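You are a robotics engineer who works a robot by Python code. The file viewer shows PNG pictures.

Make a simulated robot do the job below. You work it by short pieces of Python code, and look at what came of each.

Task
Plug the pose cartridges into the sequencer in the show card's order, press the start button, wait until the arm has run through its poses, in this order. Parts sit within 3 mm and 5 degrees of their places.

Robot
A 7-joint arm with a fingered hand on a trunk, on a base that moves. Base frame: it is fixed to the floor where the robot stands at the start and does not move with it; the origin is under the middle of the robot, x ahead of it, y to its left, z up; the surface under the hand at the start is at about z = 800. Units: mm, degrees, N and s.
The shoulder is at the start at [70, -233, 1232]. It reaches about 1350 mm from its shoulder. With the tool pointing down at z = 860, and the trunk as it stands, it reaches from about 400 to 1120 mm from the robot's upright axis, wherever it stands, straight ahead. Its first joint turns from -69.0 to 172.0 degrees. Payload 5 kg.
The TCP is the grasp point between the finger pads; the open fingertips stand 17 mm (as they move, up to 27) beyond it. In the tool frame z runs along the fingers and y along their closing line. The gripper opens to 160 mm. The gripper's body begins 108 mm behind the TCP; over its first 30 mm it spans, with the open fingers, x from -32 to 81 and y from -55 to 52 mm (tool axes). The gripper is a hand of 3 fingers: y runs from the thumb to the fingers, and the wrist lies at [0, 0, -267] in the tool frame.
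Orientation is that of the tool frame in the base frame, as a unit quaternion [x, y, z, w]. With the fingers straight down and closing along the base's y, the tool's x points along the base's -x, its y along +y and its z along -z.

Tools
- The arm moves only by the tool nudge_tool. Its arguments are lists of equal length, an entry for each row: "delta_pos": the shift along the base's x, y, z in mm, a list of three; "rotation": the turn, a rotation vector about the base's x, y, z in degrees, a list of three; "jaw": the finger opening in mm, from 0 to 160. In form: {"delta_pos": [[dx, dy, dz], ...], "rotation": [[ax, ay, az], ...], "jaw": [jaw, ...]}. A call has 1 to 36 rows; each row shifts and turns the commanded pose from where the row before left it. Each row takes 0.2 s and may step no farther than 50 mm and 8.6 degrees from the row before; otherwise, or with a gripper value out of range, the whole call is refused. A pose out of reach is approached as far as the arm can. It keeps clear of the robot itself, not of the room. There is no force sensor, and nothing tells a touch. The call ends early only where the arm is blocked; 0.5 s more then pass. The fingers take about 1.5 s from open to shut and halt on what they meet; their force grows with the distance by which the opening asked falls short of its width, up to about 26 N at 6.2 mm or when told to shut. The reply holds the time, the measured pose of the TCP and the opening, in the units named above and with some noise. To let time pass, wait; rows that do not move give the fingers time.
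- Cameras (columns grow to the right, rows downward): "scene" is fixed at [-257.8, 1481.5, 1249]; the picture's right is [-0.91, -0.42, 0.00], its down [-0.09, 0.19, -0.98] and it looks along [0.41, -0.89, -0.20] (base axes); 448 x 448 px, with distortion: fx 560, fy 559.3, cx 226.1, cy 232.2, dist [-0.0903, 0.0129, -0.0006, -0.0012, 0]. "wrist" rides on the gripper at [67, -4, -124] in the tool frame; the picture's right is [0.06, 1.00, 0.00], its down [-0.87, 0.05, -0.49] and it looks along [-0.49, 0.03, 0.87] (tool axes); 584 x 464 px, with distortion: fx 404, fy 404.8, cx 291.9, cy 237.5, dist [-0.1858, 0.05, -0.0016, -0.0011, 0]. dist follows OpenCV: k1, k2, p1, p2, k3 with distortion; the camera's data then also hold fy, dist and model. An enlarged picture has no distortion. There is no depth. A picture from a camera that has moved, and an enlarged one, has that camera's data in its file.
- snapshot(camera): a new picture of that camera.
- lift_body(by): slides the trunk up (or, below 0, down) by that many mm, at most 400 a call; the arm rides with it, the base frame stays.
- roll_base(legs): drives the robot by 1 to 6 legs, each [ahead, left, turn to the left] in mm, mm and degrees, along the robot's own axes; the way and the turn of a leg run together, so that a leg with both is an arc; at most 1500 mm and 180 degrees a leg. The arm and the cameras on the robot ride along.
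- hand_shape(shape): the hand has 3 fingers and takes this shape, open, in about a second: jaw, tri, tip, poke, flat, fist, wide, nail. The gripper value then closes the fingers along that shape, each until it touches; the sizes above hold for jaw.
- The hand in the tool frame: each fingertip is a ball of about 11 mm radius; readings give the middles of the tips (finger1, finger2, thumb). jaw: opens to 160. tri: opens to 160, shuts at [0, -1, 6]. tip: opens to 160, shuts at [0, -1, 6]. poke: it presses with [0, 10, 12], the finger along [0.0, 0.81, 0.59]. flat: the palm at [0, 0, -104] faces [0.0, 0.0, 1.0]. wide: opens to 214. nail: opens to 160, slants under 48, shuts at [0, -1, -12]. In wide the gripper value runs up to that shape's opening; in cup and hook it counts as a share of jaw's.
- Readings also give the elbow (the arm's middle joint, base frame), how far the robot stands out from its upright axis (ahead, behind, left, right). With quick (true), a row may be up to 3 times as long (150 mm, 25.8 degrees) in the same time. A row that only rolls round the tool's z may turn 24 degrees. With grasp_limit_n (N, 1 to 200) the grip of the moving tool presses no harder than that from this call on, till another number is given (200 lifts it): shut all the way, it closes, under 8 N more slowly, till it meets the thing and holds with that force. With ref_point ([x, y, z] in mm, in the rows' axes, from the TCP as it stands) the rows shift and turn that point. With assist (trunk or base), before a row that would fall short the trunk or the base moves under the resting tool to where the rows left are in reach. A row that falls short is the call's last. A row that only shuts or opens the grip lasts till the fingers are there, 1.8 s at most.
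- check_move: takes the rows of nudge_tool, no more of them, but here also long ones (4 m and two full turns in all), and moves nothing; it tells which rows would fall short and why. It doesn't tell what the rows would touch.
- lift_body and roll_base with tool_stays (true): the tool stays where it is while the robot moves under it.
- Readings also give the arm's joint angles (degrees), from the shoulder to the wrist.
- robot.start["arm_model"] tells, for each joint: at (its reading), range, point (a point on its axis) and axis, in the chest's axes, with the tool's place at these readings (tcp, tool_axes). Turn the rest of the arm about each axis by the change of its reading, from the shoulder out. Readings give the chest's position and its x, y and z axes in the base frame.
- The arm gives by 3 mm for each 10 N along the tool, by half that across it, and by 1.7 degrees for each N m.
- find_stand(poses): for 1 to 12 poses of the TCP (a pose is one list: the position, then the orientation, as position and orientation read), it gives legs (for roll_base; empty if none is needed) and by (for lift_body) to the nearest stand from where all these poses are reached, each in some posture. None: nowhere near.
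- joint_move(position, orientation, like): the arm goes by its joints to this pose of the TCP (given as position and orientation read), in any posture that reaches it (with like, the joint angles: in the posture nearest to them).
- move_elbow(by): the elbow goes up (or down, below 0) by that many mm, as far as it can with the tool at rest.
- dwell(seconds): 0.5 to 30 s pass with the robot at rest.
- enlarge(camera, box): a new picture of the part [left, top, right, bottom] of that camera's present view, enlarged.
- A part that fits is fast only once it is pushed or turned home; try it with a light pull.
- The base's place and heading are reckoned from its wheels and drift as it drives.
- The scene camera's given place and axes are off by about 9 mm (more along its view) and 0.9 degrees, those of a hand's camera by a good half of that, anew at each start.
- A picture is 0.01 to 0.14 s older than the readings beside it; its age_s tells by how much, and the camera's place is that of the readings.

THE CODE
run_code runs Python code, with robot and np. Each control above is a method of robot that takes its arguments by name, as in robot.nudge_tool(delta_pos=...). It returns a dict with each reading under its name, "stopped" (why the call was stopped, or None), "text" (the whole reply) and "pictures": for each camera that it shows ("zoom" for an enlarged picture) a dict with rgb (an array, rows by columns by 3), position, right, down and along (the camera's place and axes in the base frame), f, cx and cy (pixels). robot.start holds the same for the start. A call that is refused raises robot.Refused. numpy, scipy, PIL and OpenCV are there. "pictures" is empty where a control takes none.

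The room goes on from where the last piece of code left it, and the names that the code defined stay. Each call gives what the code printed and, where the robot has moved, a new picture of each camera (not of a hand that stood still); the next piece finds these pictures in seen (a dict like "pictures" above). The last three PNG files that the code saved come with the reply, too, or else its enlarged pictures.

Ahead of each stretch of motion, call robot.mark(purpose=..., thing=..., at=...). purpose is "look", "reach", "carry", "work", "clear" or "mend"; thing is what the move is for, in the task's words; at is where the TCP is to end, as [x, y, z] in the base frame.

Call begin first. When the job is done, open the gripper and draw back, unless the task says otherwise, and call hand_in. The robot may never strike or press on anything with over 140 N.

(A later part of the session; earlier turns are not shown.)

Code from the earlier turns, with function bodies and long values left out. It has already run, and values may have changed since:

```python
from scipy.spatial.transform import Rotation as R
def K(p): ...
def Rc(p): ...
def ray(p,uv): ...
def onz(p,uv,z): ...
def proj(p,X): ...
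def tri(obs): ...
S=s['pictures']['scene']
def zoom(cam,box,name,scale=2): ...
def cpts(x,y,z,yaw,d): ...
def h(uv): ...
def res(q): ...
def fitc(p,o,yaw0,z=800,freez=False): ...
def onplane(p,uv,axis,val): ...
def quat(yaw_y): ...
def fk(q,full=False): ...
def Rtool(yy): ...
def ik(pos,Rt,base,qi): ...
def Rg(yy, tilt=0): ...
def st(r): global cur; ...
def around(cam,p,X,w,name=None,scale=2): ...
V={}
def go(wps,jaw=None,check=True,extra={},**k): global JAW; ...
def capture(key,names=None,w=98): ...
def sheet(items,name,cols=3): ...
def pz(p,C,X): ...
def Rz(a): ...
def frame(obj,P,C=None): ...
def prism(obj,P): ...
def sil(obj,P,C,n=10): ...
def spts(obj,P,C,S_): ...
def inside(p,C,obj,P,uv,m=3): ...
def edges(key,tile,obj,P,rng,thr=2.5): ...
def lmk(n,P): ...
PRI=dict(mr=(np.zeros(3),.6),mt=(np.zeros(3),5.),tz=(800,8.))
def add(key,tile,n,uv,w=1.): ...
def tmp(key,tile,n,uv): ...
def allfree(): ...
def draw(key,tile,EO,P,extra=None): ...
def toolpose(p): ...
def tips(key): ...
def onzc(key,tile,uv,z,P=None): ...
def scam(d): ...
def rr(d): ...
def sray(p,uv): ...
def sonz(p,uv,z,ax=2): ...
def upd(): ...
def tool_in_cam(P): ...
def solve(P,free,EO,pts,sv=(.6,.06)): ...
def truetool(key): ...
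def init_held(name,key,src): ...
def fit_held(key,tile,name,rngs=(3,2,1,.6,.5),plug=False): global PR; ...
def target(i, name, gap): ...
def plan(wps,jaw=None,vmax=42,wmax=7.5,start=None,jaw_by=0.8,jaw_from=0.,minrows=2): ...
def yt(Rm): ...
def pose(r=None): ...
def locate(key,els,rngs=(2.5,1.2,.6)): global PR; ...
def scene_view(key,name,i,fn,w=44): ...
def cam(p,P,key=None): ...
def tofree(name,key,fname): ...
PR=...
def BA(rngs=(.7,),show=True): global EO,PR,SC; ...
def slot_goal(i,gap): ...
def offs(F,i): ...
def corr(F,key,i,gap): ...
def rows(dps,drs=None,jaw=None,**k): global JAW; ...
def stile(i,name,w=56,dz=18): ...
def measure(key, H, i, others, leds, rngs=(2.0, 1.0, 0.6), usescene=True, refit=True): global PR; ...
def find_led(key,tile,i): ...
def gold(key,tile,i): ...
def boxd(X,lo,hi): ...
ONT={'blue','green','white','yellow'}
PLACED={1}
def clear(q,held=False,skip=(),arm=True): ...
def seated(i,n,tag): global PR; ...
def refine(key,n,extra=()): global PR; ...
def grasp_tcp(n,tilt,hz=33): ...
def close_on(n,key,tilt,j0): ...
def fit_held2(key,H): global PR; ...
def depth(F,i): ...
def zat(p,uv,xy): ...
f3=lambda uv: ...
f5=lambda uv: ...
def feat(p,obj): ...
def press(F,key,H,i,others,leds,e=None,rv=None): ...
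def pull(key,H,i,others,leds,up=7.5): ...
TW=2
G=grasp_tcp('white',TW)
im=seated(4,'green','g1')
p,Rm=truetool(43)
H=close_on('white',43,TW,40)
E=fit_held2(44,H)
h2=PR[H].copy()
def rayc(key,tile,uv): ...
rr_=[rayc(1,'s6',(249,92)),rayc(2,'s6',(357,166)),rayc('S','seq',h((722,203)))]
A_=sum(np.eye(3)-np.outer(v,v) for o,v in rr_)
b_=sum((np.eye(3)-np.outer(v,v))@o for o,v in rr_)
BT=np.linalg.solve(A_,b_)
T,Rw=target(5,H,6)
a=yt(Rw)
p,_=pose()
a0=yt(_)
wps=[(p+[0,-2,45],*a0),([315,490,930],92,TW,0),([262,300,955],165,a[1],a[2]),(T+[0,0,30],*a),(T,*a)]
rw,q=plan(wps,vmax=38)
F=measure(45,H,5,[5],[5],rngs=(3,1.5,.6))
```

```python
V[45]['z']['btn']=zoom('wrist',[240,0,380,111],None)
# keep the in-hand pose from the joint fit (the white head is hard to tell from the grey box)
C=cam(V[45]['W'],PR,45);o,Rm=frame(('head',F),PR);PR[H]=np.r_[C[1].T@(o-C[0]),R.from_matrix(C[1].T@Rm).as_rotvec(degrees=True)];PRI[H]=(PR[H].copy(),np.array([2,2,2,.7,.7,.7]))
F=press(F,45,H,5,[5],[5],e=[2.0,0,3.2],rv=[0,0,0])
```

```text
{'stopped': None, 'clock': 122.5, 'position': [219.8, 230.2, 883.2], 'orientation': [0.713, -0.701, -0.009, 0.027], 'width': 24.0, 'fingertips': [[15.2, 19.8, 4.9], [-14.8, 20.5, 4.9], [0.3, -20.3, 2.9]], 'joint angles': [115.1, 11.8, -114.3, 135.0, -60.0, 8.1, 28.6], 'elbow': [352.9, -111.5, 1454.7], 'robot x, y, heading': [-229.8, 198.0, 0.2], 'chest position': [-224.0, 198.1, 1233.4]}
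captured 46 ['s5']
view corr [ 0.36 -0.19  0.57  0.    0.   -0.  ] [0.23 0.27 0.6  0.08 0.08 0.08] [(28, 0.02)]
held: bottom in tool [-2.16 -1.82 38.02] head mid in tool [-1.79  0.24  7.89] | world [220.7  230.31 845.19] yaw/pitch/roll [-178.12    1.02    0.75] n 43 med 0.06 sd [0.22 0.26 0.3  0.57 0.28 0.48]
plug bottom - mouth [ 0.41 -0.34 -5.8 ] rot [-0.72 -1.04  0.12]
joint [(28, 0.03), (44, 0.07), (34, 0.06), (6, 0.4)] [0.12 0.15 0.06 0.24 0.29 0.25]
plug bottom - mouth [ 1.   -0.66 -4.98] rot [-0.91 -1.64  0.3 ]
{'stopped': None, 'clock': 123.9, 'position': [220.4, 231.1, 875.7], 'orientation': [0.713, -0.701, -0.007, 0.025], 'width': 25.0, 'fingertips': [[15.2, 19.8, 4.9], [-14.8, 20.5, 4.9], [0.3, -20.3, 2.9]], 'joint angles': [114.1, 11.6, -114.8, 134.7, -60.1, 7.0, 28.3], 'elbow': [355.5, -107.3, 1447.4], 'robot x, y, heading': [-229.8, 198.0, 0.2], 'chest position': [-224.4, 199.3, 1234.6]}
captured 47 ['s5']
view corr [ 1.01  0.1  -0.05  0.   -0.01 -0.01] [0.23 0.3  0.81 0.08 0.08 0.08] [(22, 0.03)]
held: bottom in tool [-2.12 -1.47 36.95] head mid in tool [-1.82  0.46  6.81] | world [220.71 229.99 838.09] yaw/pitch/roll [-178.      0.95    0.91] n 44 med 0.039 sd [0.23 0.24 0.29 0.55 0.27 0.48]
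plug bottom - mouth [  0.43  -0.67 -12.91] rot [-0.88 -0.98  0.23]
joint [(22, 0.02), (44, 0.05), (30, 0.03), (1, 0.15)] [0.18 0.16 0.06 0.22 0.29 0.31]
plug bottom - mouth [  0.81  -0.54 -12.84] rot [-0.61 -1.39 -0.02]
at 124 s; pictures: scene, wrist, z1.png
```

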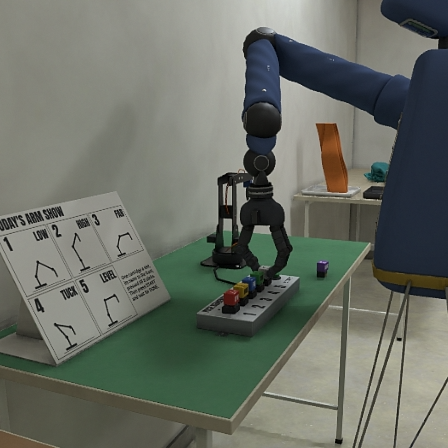

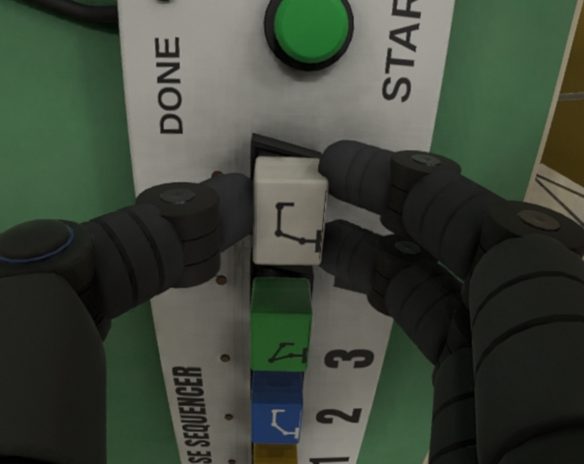

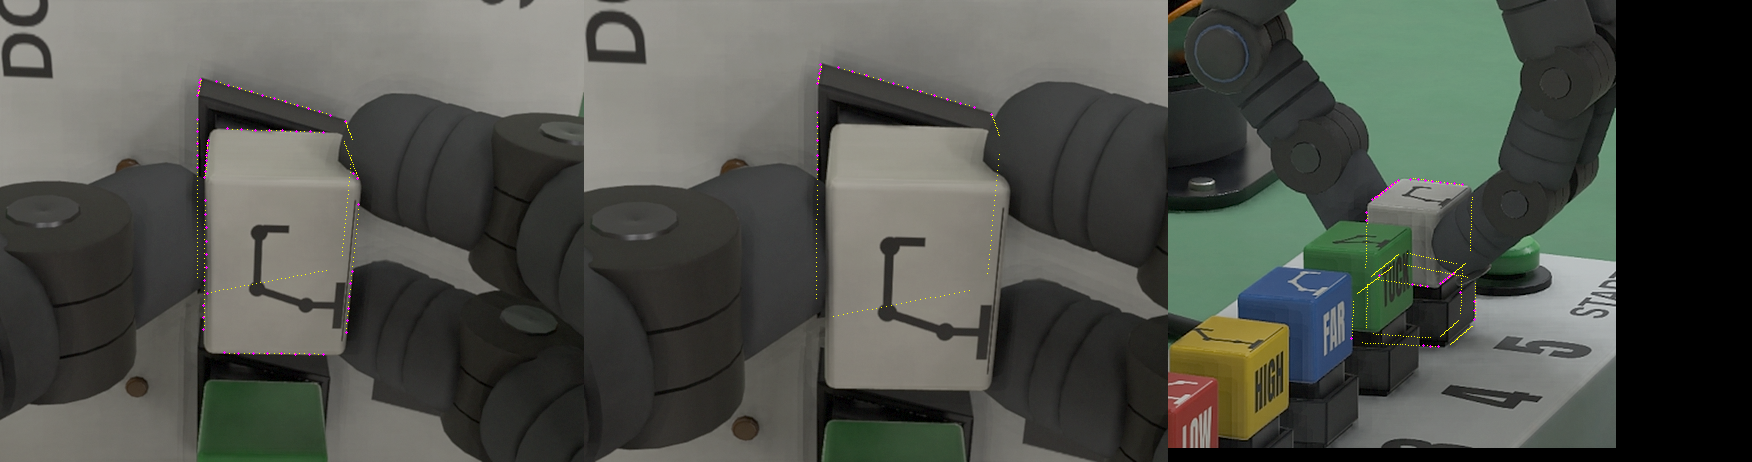

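```python
robot.mark(purpose='work',thing='light pull on LEVEL cartridge in slot 5',at=[float(x) for x in np.array(cur['position'])+[0,0,6]])
rows([[0,0,4],[0,0,3.5]])
rows([[0,0,z] for z in (0,0,2,2.5,2.5,0)],grasp_limit_n=2)
PRI.pop(H,None);ct,cr=tool_in_cam(PR);PR[H][:3]+=cr.T@np.array([0,0,4.5]);PRI[H]=(PR[H].copy(),np.array([4,4,4,1,1,1.]))
F=measure(48,H,5,[5],[5],rngs=(3,1.5,.6))
```

```text
{'stopped': None, 'clock': 124.6, 'position': [220.4, 230.4, 875.0], 'orientation': [0.713, -0.701, -0.009, 0.028], 'width': 24.6, 'fingertips': [[15.2, 19.8, 4.9], [-14.8, 20.5, 4.9], [0.3, -20.3, 2.9]], 'joint angles': [114.2, 11.6, -114.6, 134.7, -60.1, 7.3, 28.2], 'elbow': [357.9, -110.5, 1447.1], 'robot x, y, heading': [-229.8, 198.0, 0.3], 'chest position': [-225.2, 197.9, 1232.9]}
{'stopped': None, 'clock': 126.0, 'position': [220.1, 228.3, 880.3], 'orientation': [0.713, -0.701, -0.01, 0.028], 'width': 22.9, 'fingertips': [[15.0, 20.4, 5.8], [-14.8, 21.9, 5.7], [0.6, -23.2, 4.3]], 'joint angles': [115.0, 11.9, -114.5, 135.1, -59.8, 7.8, 28.4], 'elbow': [351.9, -113.9, 1451.8], 'robot x, y, heading': [-229.8, 198.0, 0.3], 'chest position': [-224.3, 198.5, 1231.6]}
captured 48 ['s5']
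view corr [ 1.17 -0.92 -0.75 -0.02 -0.02 -0.02] [0.23 0.27 0.59 0.08 0.08 0.08] [(29, 0.03)]
held: bottom in tool [-2.88 -2.51 42.1 ] head mid in tool [-2.56 -0.58 11.96] | world [220.7  229.83 838.52] yaw/pitch/roll [-178.16    0.66    0.8 ] n 47 med 0.043 sd [0.23 0.28 0.28 0.62 0.28 0.52]
plug bottom - mouth [  0.42  -0.83 -12.47] rot [-0.77 -0.69  0.08]
joint [(29, 0.03), (47, 0.04), (35, 0.04), (3, 0.39)] [0.18 0.15 0.05 0.22 0.27 0.3 ]
plug bottom - mouth [  0.77  -0.57 -12.7 ] rot [-0.37 -1.14 -0.2 ]
at 126 s; pictures: scene, wrist, z1.png
```

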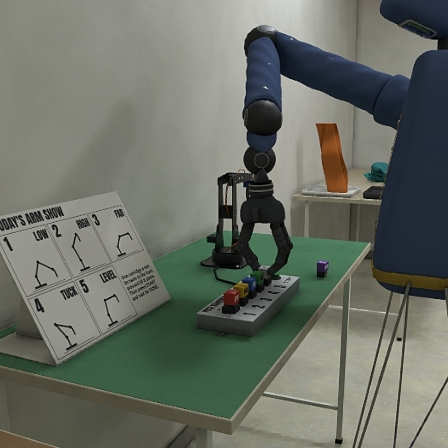

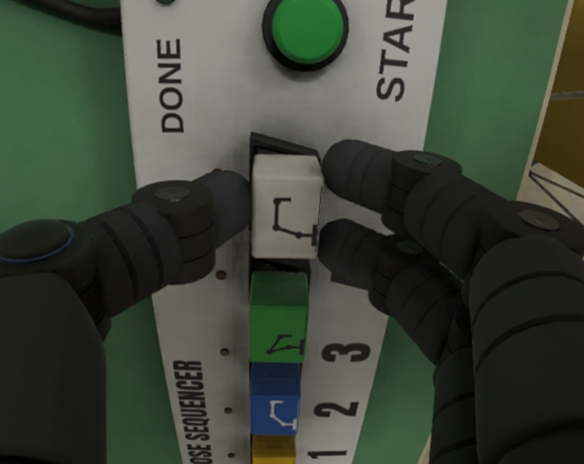

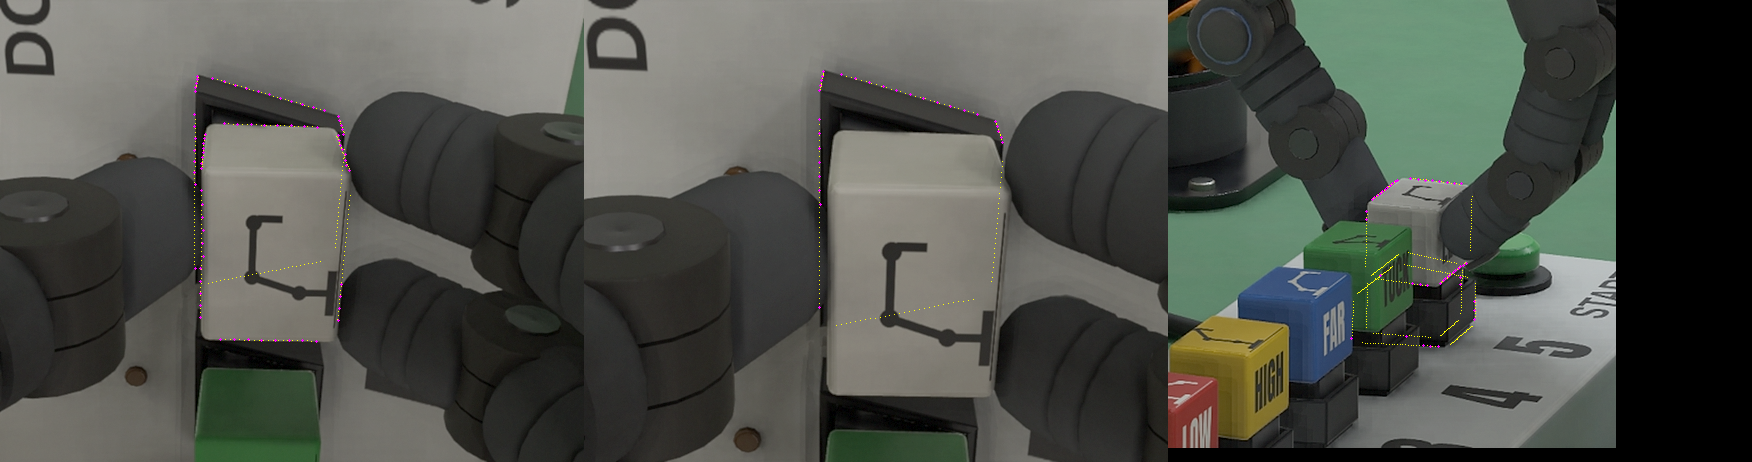

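```python
PLACED.add(5)
p,Rm=pose();a=yt(Rm)
robot.mark(purpose='clear',thing='LEVEL cartridge',at=[float(x) for x in p+[0,0,35]])
rows([[0,0,0]],jaw=[44],grasp_limit_n=200)
TB_=BT-Rg(181.75,0)@[0,10,12]
robot.mark(purpose='reach',thing='start button',at=[float(x) for x in TB_])
go([(p+[0,-2,32],*a),(TB_+[0,0,65],181.75,0,0)],vmax=28)
r=st(robot.hand_shape(shape='poke'));print(r['text'])
ims=[seated(i+1,n,'e%d'%i) for i,n in enumerate(['red','yellow','blue','green','white'])]
u,v=proj(S,[218,300,880])[0]
zoom('scene',[int(u-55),int(v-70),int(u+55),int(v+40)],'z1.png')
capture(49,['s5']);V[49]['z']['btn']=zoom('wrist',[150,20,450,258],'z2.png',1)
```

```text
{'stopped': None, 'clock': 127.2, 'position': [219.3, 230.6, 881.2], 'orientation': [0.713, -0.701, -0.01, 0.028], 'width': 42.7, 'fingertips': [[14.7, 32.7, 6.5], [-15.2, 32.3, 6.2], [-0.6, -34.1, 5.4]], 'joint angles': [115.0, 11.8, -114.5, 135.0, -59.8, 8.0, 28.5], 'elbow': [350.0, -111.4, 1455.9], 'robot x, y, heading': [-229.8, 198.0, 0.3], 'chest position': [-224.4, 198.5, 1231.7]}
{'stopped': None, 'clock': 128.8, 'position': [225.1, 170.0, 925.8], 'orientation': [0.718, -0.696, 0.0, -0.002], 'width': 42.8, 'fingertips': [[14.7, 32.7, 6.5], [-15.2, 32.3, 6.2], [-0.6, -34.1, 5.4]], 'joint angles': [120.1, 20.4, -114.0, 141.2, -60.6, 8.0, 25.5], 'elbow': [320.3, -191.5, 1488.6], 'robot x, y, heading': [-229.8, 198.1, 0.3], 'chest position': [-224.8, 198.2, 1230.5]}
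rows 6 yaw/tilt [181.66  -0.27   0.23]
{'stopped': None, 'clock': 130.4, 'position': [225.7, 169.6, 926.4], 'orientation': [0.718, -0.696, 0.0, -0.002], 'width': 0.3, 'fingertips': [[14.9, 24.6, -19.4], [-14.6, 25.9, -18.8], [0.0, 31.1, -16.1]], 'joint angles': [120.1, 20.4, -114.0, 141.1, -60.7, 8.0, 25.4], 'elbow': [314.4, -193.1, 1488.4], 'robot x, y, heading': [-229.8, 198.0, 0.3], 'chest position': [-224.7, 198.1, 1230.6]}
clock: 130.4
position: [225.7, 169.6, 926.4]
orientation: [0.718, -0.696, 0.0, -0.002]
width: 0.3
shape: poke
fingertips: [[14.9, 24.6, -19.4], [-14.6, 25.9, -18.8], [0.0, 31.1, -16.1]]
joint angles: [120.1, 20.4, -114.0, 141.1, -60.7, 8.0, 25.4]
elbow: [314.4, -193.1, 1488.4]
trunk travel left (down, up): [-622.0, 318.0]
robot x, y, heading: [-229.8, 198.0, 0.3]
stands out: [641.0, 280.0, 280.0, 498.0]
chest position: [-224.7, 198.1, 1230.6]
chest axes: [[1.0, 0.0044, -0.0039], [-0.0044, 1.0, 0.0026], [0.0039, -0.0026, 1.0]]
red plug bottom - mouth [ -0.05  -0.01 -12.45] rot [0.45 0.07 0.13]
yellow plug bottom - mouth [ -0.08  -0.01 -12.47] rot [ 0.06 -0.01  0.02]
blue plug bottom - mouth [  0.07   0.02 -12.21] rot [-0.18  0.9   0.11]
green plug bottom - mouth [  0.11   0.   -12.35] rot [0.02 1.27 0.3 ]
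white plug bottom - mouth [  0.21   0.02 -12.57] rot [-0.5  -0.38 -0.3 ]
captured 49 ['s5']
at 130 s; pictures: scene, wrist, z1.png, z2.png
```

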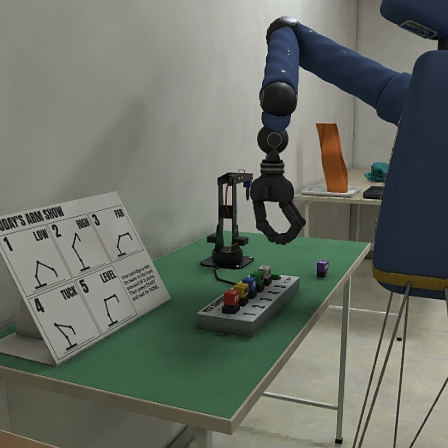

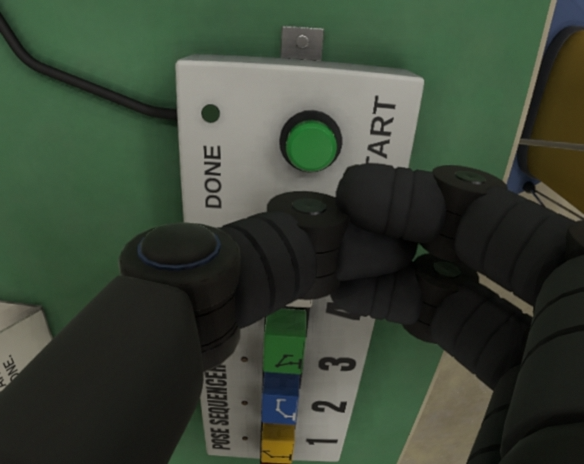

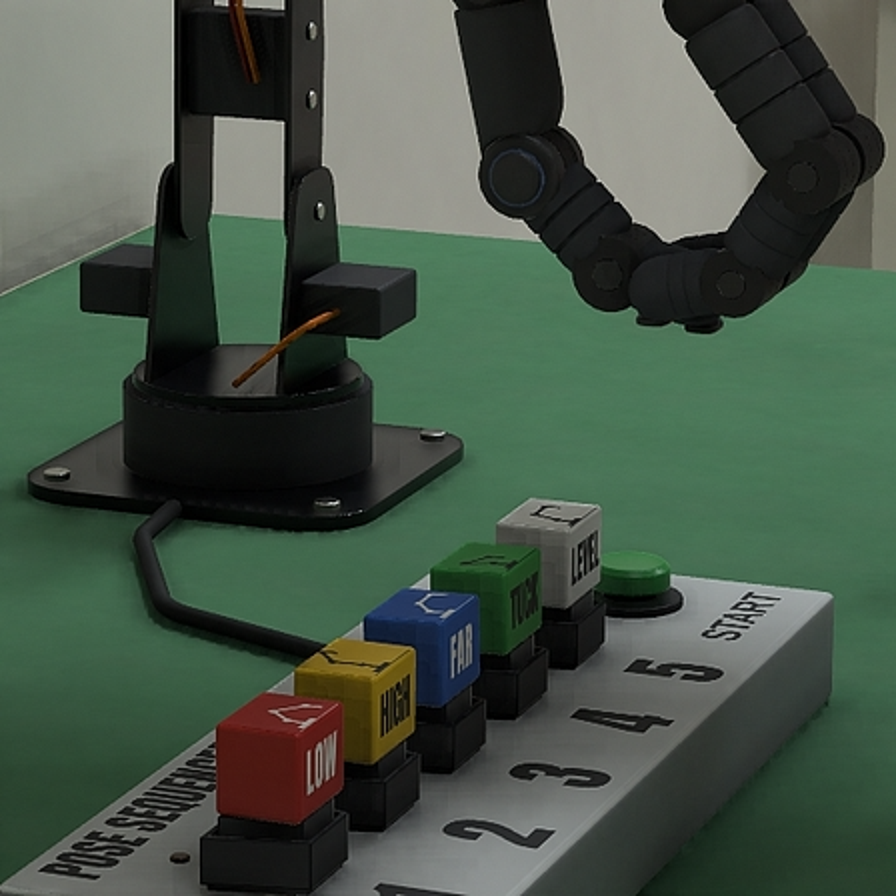

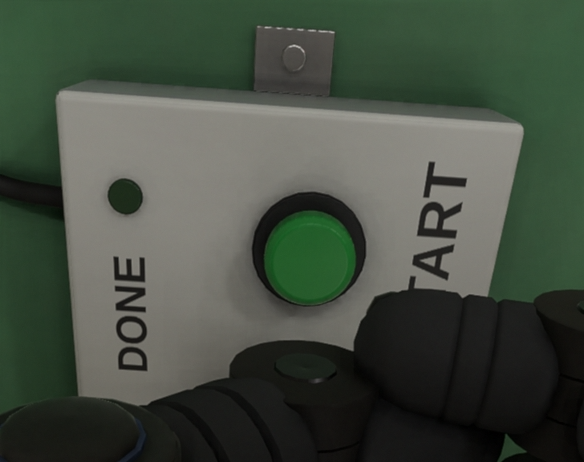

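```python
robot.mark(purpose='mend',thing='start button (free the thumb to press with)',at=[float(x) for x in cur['position']])
r=st(robot.hand_shape(shape='jaw'));JAW=160.
PR[('v',49)]=np.zeros(6)
print('button from this view',onzc(49,'btn',(311,260),849.3),BT)
Rp=Rtool(181.75)@R.from_rotvec([-12,0,0],degrees=True).as_matrix()
TH=np.array([0,-41.8,5.])   # thumb tip at opening 60
TP_=BT+[0,0,11]-Rp@TH;print(TP_)
wps=[(TP_+[0,0,14],181.75,0,-12)]
rw,q=plan(wps,jaw=60,vmax=20,wmax=4);print(q);print(robot.check_move(**rw)['text'])
```

```text
{'stopped': None, 'clock': 131.3, 'position': [225.7, 169.6, 926.2], 'orientation': [0.718, -0.696, 0.0, -0.002], 'width': 156.0, 'fingertips': [[14.9, 82.9, 7.2], [-15.2, 82.9, 7.4], [-0.3, -84.6, 8.1]], 'joint angles': [120.1, 20.4, -114.1, 141.1, -60.7, 8.0, 25.4], 'elbow': [315.3, -190.4, 1489.8], 'robot x, y, heading': [-229.8, 198.0, 0.3], 'chest position': [-224.7, 198.1, 1230.6]}
button from this view [216.16 167.02 849.3 ] [216.24 168.25 849.29]
[176.41 167.03 873.88]
[[221.95 168.79 922.6  181.68  -0.1   -0.78]
 [213.02 168.44 915.79 181.69  -0.08  -2.98]
 [201.41 168.   906.94 181.71  -0.06  -5.84]
 [189.8  167.55 898.09 181.73  -0.03  -8.7 ]
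 [180.87 167.2  891.28 181.74  -0.01 -10.9 ]
 [176.41 167.03 887.88 181.75   0.   -12.  ]]
every row is in reach
fingertips at the last pose, as now bent (base frame): [[93.0, 149.0, 898.0], [92.0, 179.0, 898.0], [257.0, 169.0, 862.0]]
at 131 s; pictures: scene, wrist
```

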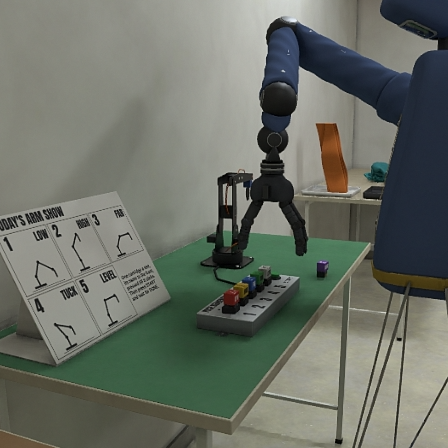

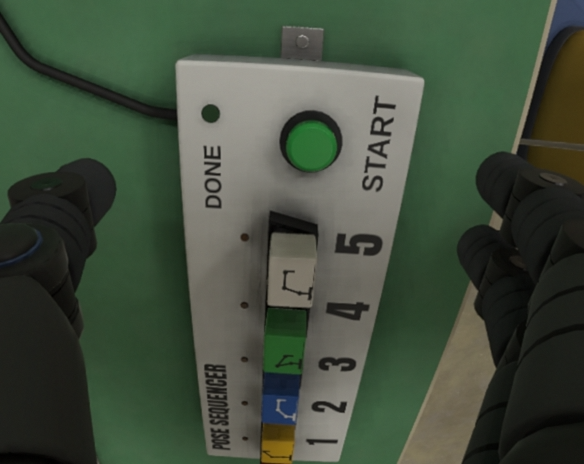

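```python
BT=np.array([216.2,167.5,849.3]);TP_=BT+[0,0,11]-Rp@TH
robot.mark(purpose='reach',thing='start button',at=[float(x) for x in TP_])
go([(TP_+[0,0,20],181.75,0,-12)],jaw=60,vmax=14,wmax=3,jaw_by=.55)
p,Rm=pose();th=p+Rm@np.array(cur['fingertips'][2]);print('thumb',th,th-BT)
u,v=proj(S,BT+[0,0,15])[0]
zoom('scene',[int(u-25),int(v-25),int(u+25),int(v+25)],'z1.png')
capture(50,['s5']);PR[('v',50)]=np.zeros(6);V[50]['z']['btn']=zoom('wrist',[60,40,360,278],None)
def ex(d,p_,C):
    tips(50)(d,p_,C)
    for X in (BT,[th[0],th[1],BT[2]]):
        u,v=pz(p_,C,np.array(X))[0];d.ellipse([u-2,v-2,u+2,v+2],fill=(255,0,0) if X is BT else (255,255,0))
sheet([draw(50,'btn',[],PR,ex)],'z2.png',1)
```

```text
{'stopped': None, 'clock': 133.4, 'position': [174.6, 167.4, 894.4], 'orientation': [0.713, -0.693, -0.074, 0.078], 'width': 65.5, 'fingertips': [[15.0, 42.3, 7.1], [-14.9, 41.6, 7.4], [-0.4, -47.1, 4.3]], 'joint angles': [114.9, 21.3, -115.1, 139.7, -58.0, 14.9, 23.6], 'elbow': [334.4, -203.1, 1444.5], 'robot x, y, heading': [-229.8, 198.0, 0.3], 'chest position': [-224.6, 198.1, 1230.8]}
rows 7 yaw/tilt [181.6    0.07 -12.19]
thumb [220.5  168.29 880.38] [ 4.3   0.79 31.08]
captured 50 ['s5']
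at 133 s; pictures: scene, wrist, z1.png, z2.png
```

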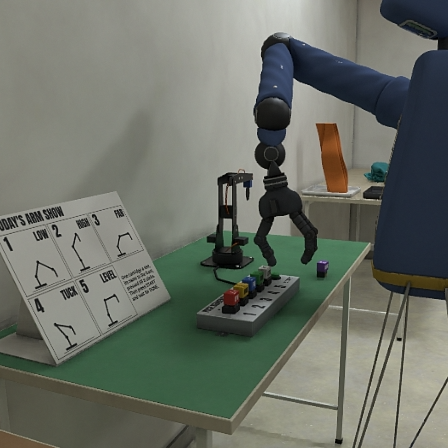

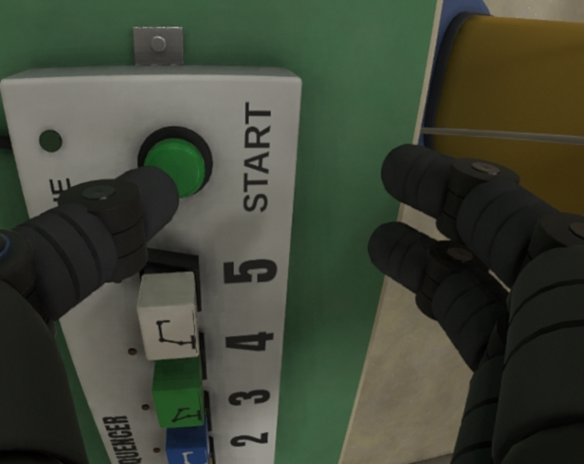

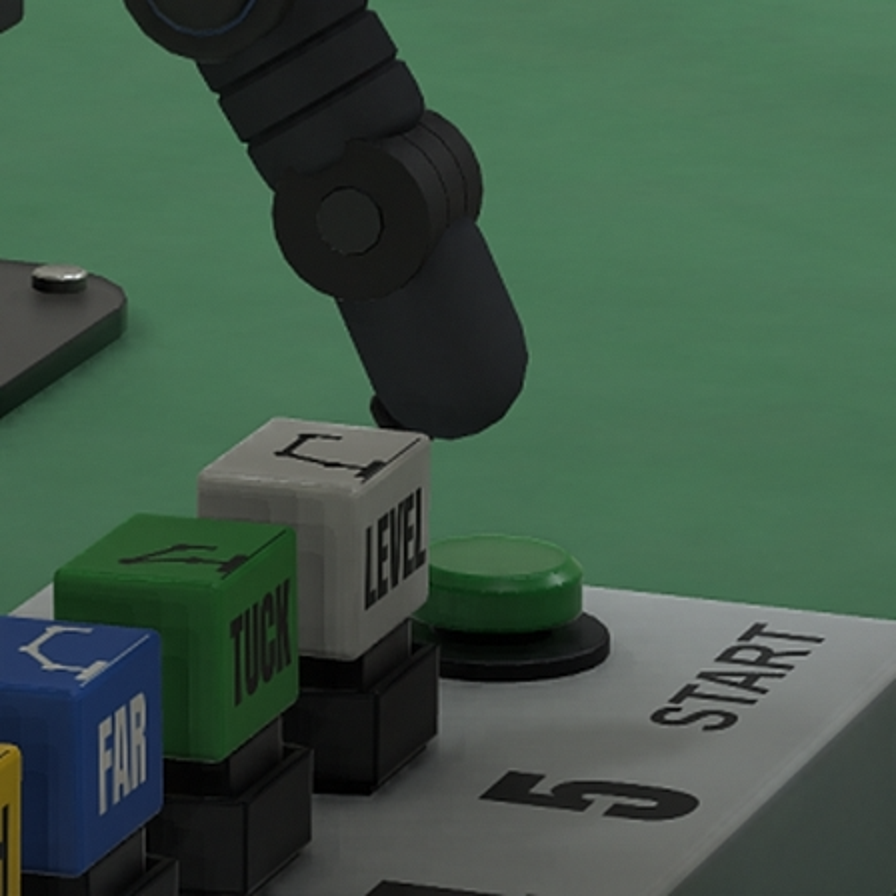

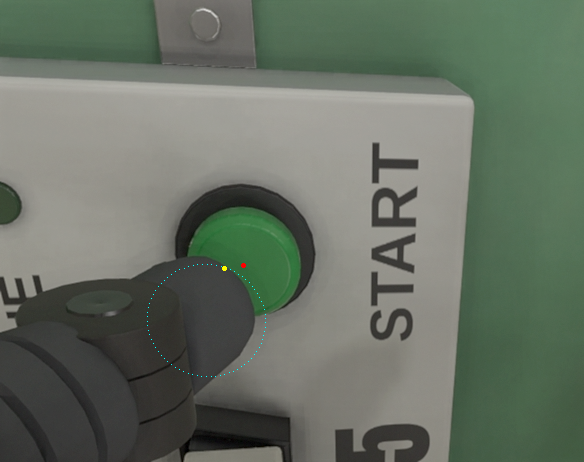

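```python
robot.mark(purpose='work',thing='press the start button',at=[float(x) for x in p+[-3.5,-.5,-25]])
rows([[-2,-.3,-6],[-1.5,-.2,-8],[0,0,-6],[0,0,-4],[0,0,-3.5],[0,0,0]])
u,v=proj(S,BT+[0,0,15])[0]
pa=zoom('scene',[int(u-25),int(v-25),int(u+25),int(v+25)],None)
pb=zoom('scene',[180,160,320,300],None)
pw=robot.snapshot(camera='wrist')['pictures']['wrist']
rows([[0,0,8],[0,0,14],[0,0,10]])
pc=zoom('scene',[180,160,320,300],None)
pd=zoom('scene',[205,255,295,335],None)
sheet([pa,pb,pc,pd],'z1.png',2);sheet([pw],'z2.png',1)
```

```text
{'stopped': None, 'clock': 135.1, 'position': [174.4, 165.2, 871.6], 'orientation': [0.712, -0.696, -0.066, 0.068], 'width': 58.2, 'fingertips': [[14.5, 39.8, 5.6], [-15.4, 40.2, 7.3], [0.3, -38.9, 4.0]], 'joint angles': [113.1, 20.3, -116.5, 140.0, -58.0, 10.8, 24.1], 'elbow': [342.7, -193.3, 1427.9], 'robot x, y, heading': [-229.8, 198.0, 0.3], 'chest position': [-224.8, 197.5, 1231.0]}
{'stopped': None, 'clock': 136.3, 'position': [172.2, 164.1, 899.2], 'orientation': [0.714, -0.692, -0.074, 0.076], 'width': 58.3, 'fingertips': [[14.5, 39.8, 5.6], [-15.4, 40.2, 7.3], [0.2, -41.0, 5.0]], 'joint angles': [115.5, 21.5, -114.9, 140.3, -57.9, 15.4, 24.0], 'elbow': [332.8, -202.8, 1446.5], 'robot x, y, heading': [-229.8, 198.0, 0.3], 'chest position': [-224.1, 198.0, 1230.9]}
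at 137 s; pictures: scene, wrist, z1.png, z2.png
```

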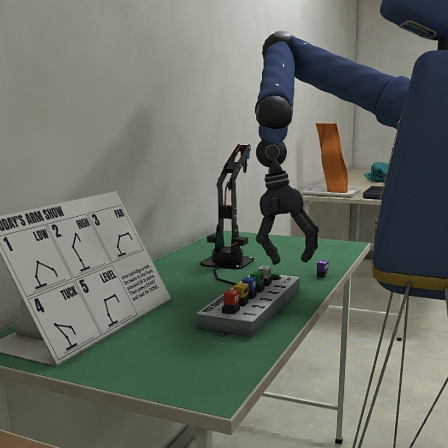

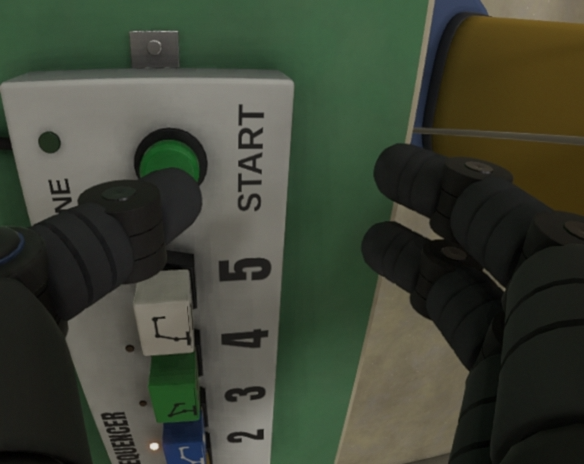

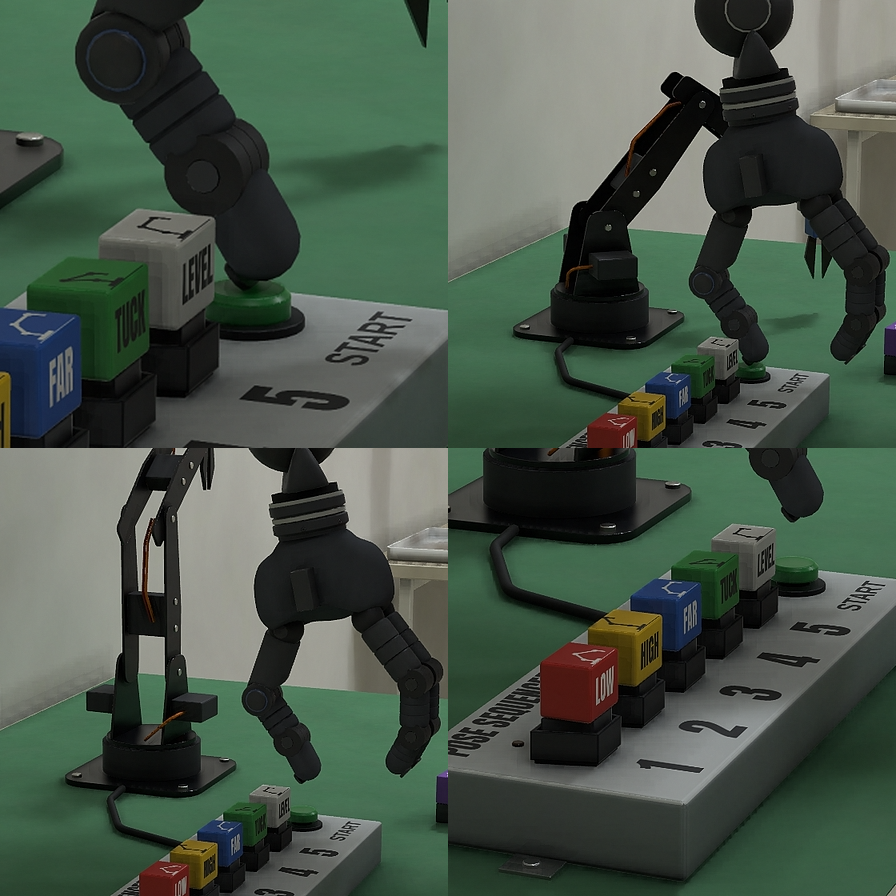

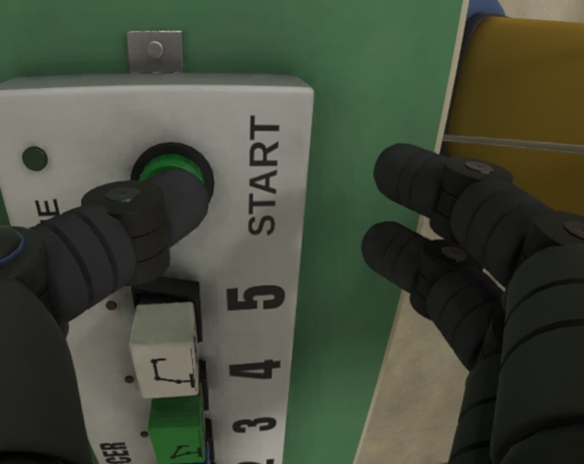

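```python
robot.mark(purpose='clear',thing='start button and the running arm',at=[205,320,1030])
p=np.array(cur['position'])
go([(p+[5,15,55],181.6,0,-9),([205,320,1030],181.6,0,0)],jaw=160,jaw_from=.2,jaw_by=1.)
fr=[]
def look():
    a=zoom('scene',[170,125,340,295],None);b=zoom('scene',[215,255,295,320],None);fr.append((cur['clock'],a,b))
look()
for i in range(5):
    cur=robot.dwell(seconds=1.);look()
print([f[0] for f in fr])
sheet([f[1] for f in fr],'z1.png',3);sheet([f[2] for f in fr],'z2.png',3)
```

```text
{'stopped': None, 'clock': 138.7, 'position': [202.2, 317.1, 1028.4], 'orientation': [0.717, -0.697, 0.001, 0.0], 'width': 148.6, 'fingertips': [[14.3, 87.7, 5.8], [-15.4, 88.9, 6.5], [-0.3, -90.5, 5.7]], 'joint angles': [127.6, 7.4, -102.0, 131.7, -59.7, 23.0, 35.2], 'elbow': [292.4, -64.5, 1566.3], 'robot x, y, heading': [-229.8, 198.0, 0.2], 'chest position': [-224.9, 199.6, 1232.0]}
rows 8 yaw/tilt [181.63  -0.03   0.02]
[138.7, 140.7, 142.0, 143.0, 144.0, 145.0]
at 145 s; pictures: scene, wrist, z1.png, z2.png
```

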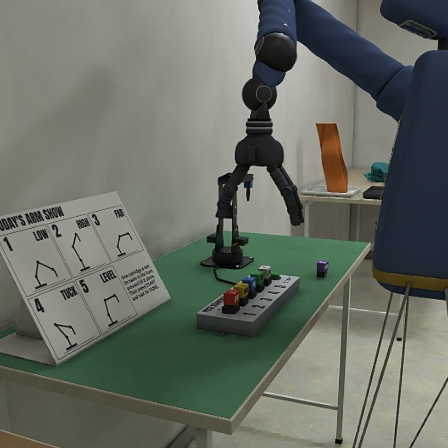

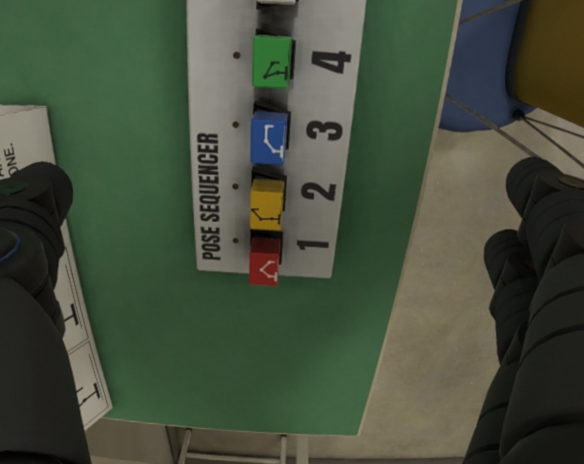

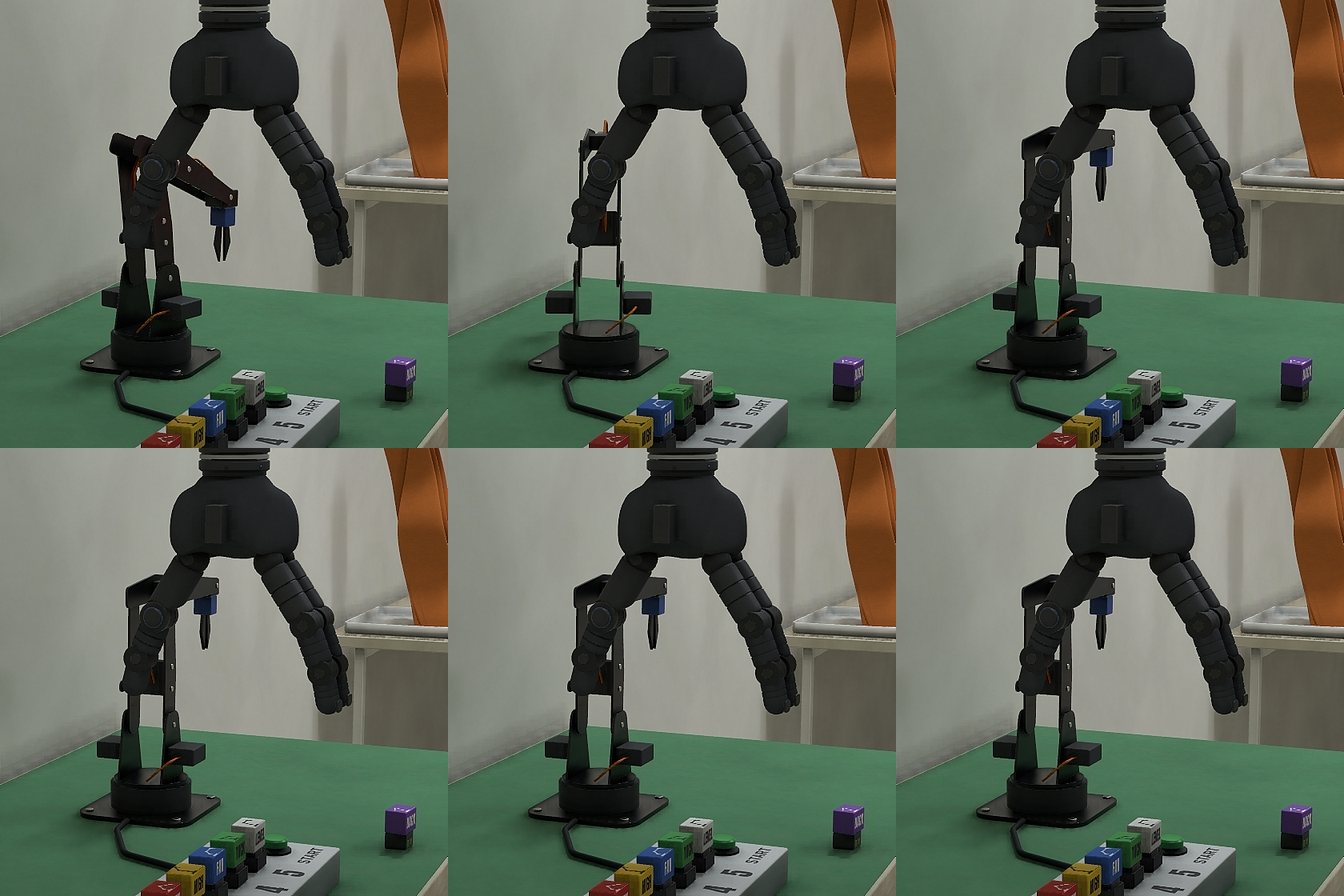

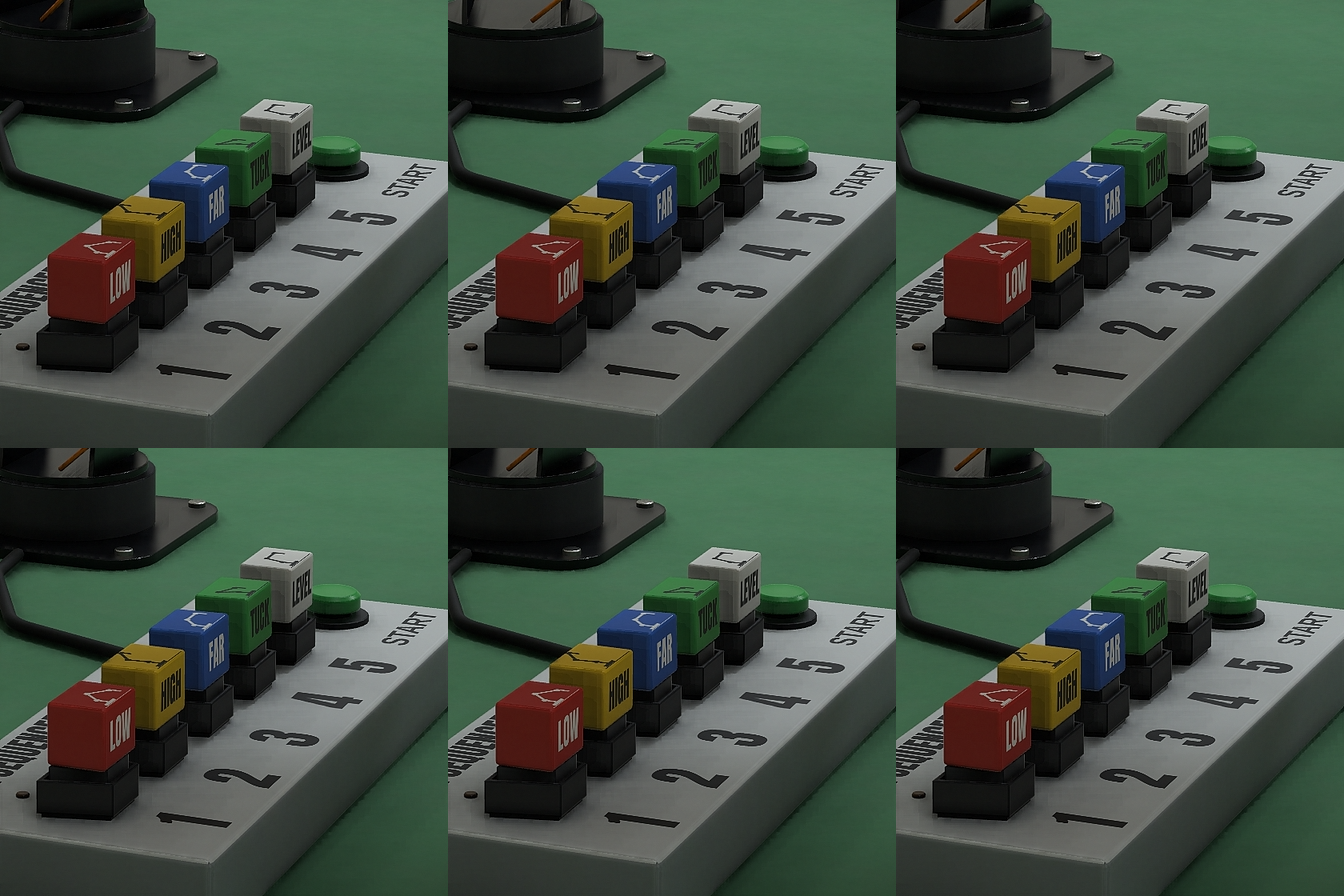

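```python
robot.mark(purpose='look',thing='DONE lamp of the sequencer',at=[205,215,1030])
go([([205,215,1030],181.6,7,0)],vmax=35)
Wn=robot.snapshot(camera='wrist')['pictures']['wrist']
around('wrist',Wn,[230,215,845],260,'z1.png',1)
ims=[seated(i+1,n,'z%d'%i) for i,n in enumerate(['red','yellow','blue','green','white'])]
```

```text
{'stopped': None, 'clock': 146.5, 'position': [206.9, 219.1, 1032.1], 'orientation': [0.716, -0.696, 0.044, 0.041], 'width': 160.0, 'fingertips': [[14.7, 91.0, 5.1], [-14.4, 90.6, 5.7], [0.3, -91.9, 4.9]], 'joint angles': [130.4, 12.8, -105.3, 137.0, -63.5, 26.1, 31.3], 'elbow': [270.4, -121.4, 1582.9], 'robot x, y, heading': [-229.8, 198.0, 0.3], 'chest position': [-224.8, 198.9, 1231.6]}
rows 5 yaw/tilt [181.69   6.9    0.14]
red plug bottom - mouth [ -0.04  -0.01 -12.46] rot [0.48 0.08 0.12]
yellow plug bottom - mouth [ -0.07  -0.01 -12.46] rot [ 0.05 -0.03  0.03]
blue plug bottom - mouth [  0.04   0.02 -12.17] rot [-0.29  0.9   0.03]
green plug bottom - mouth [  0.09  -0.   -12.36] rot [0.04 1.3  0.24]
white plug bottom - mouth [  0.12   0.01 -12.64] rot [-0.41 -0.16 -0.26]
at 146 s; pictures: scene, wrist, z1.png
```

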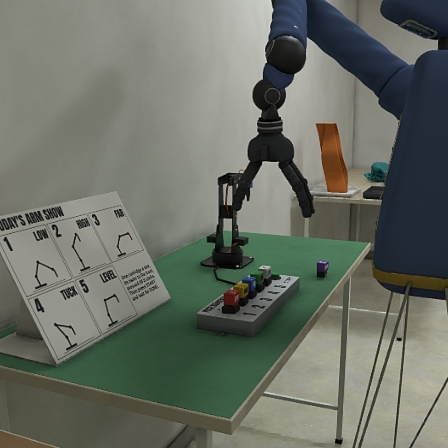

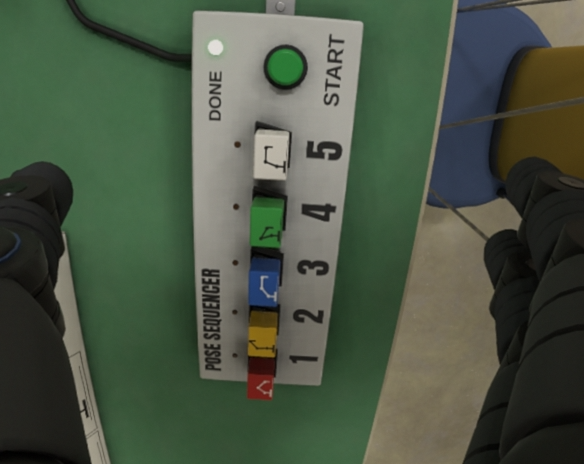

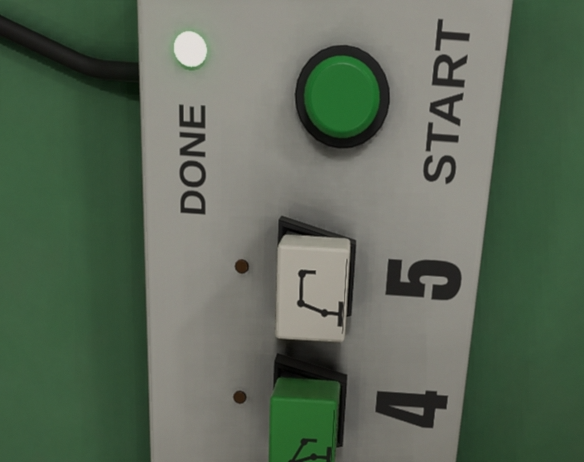

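Request:
hand_in()

```text
Handed in.
```

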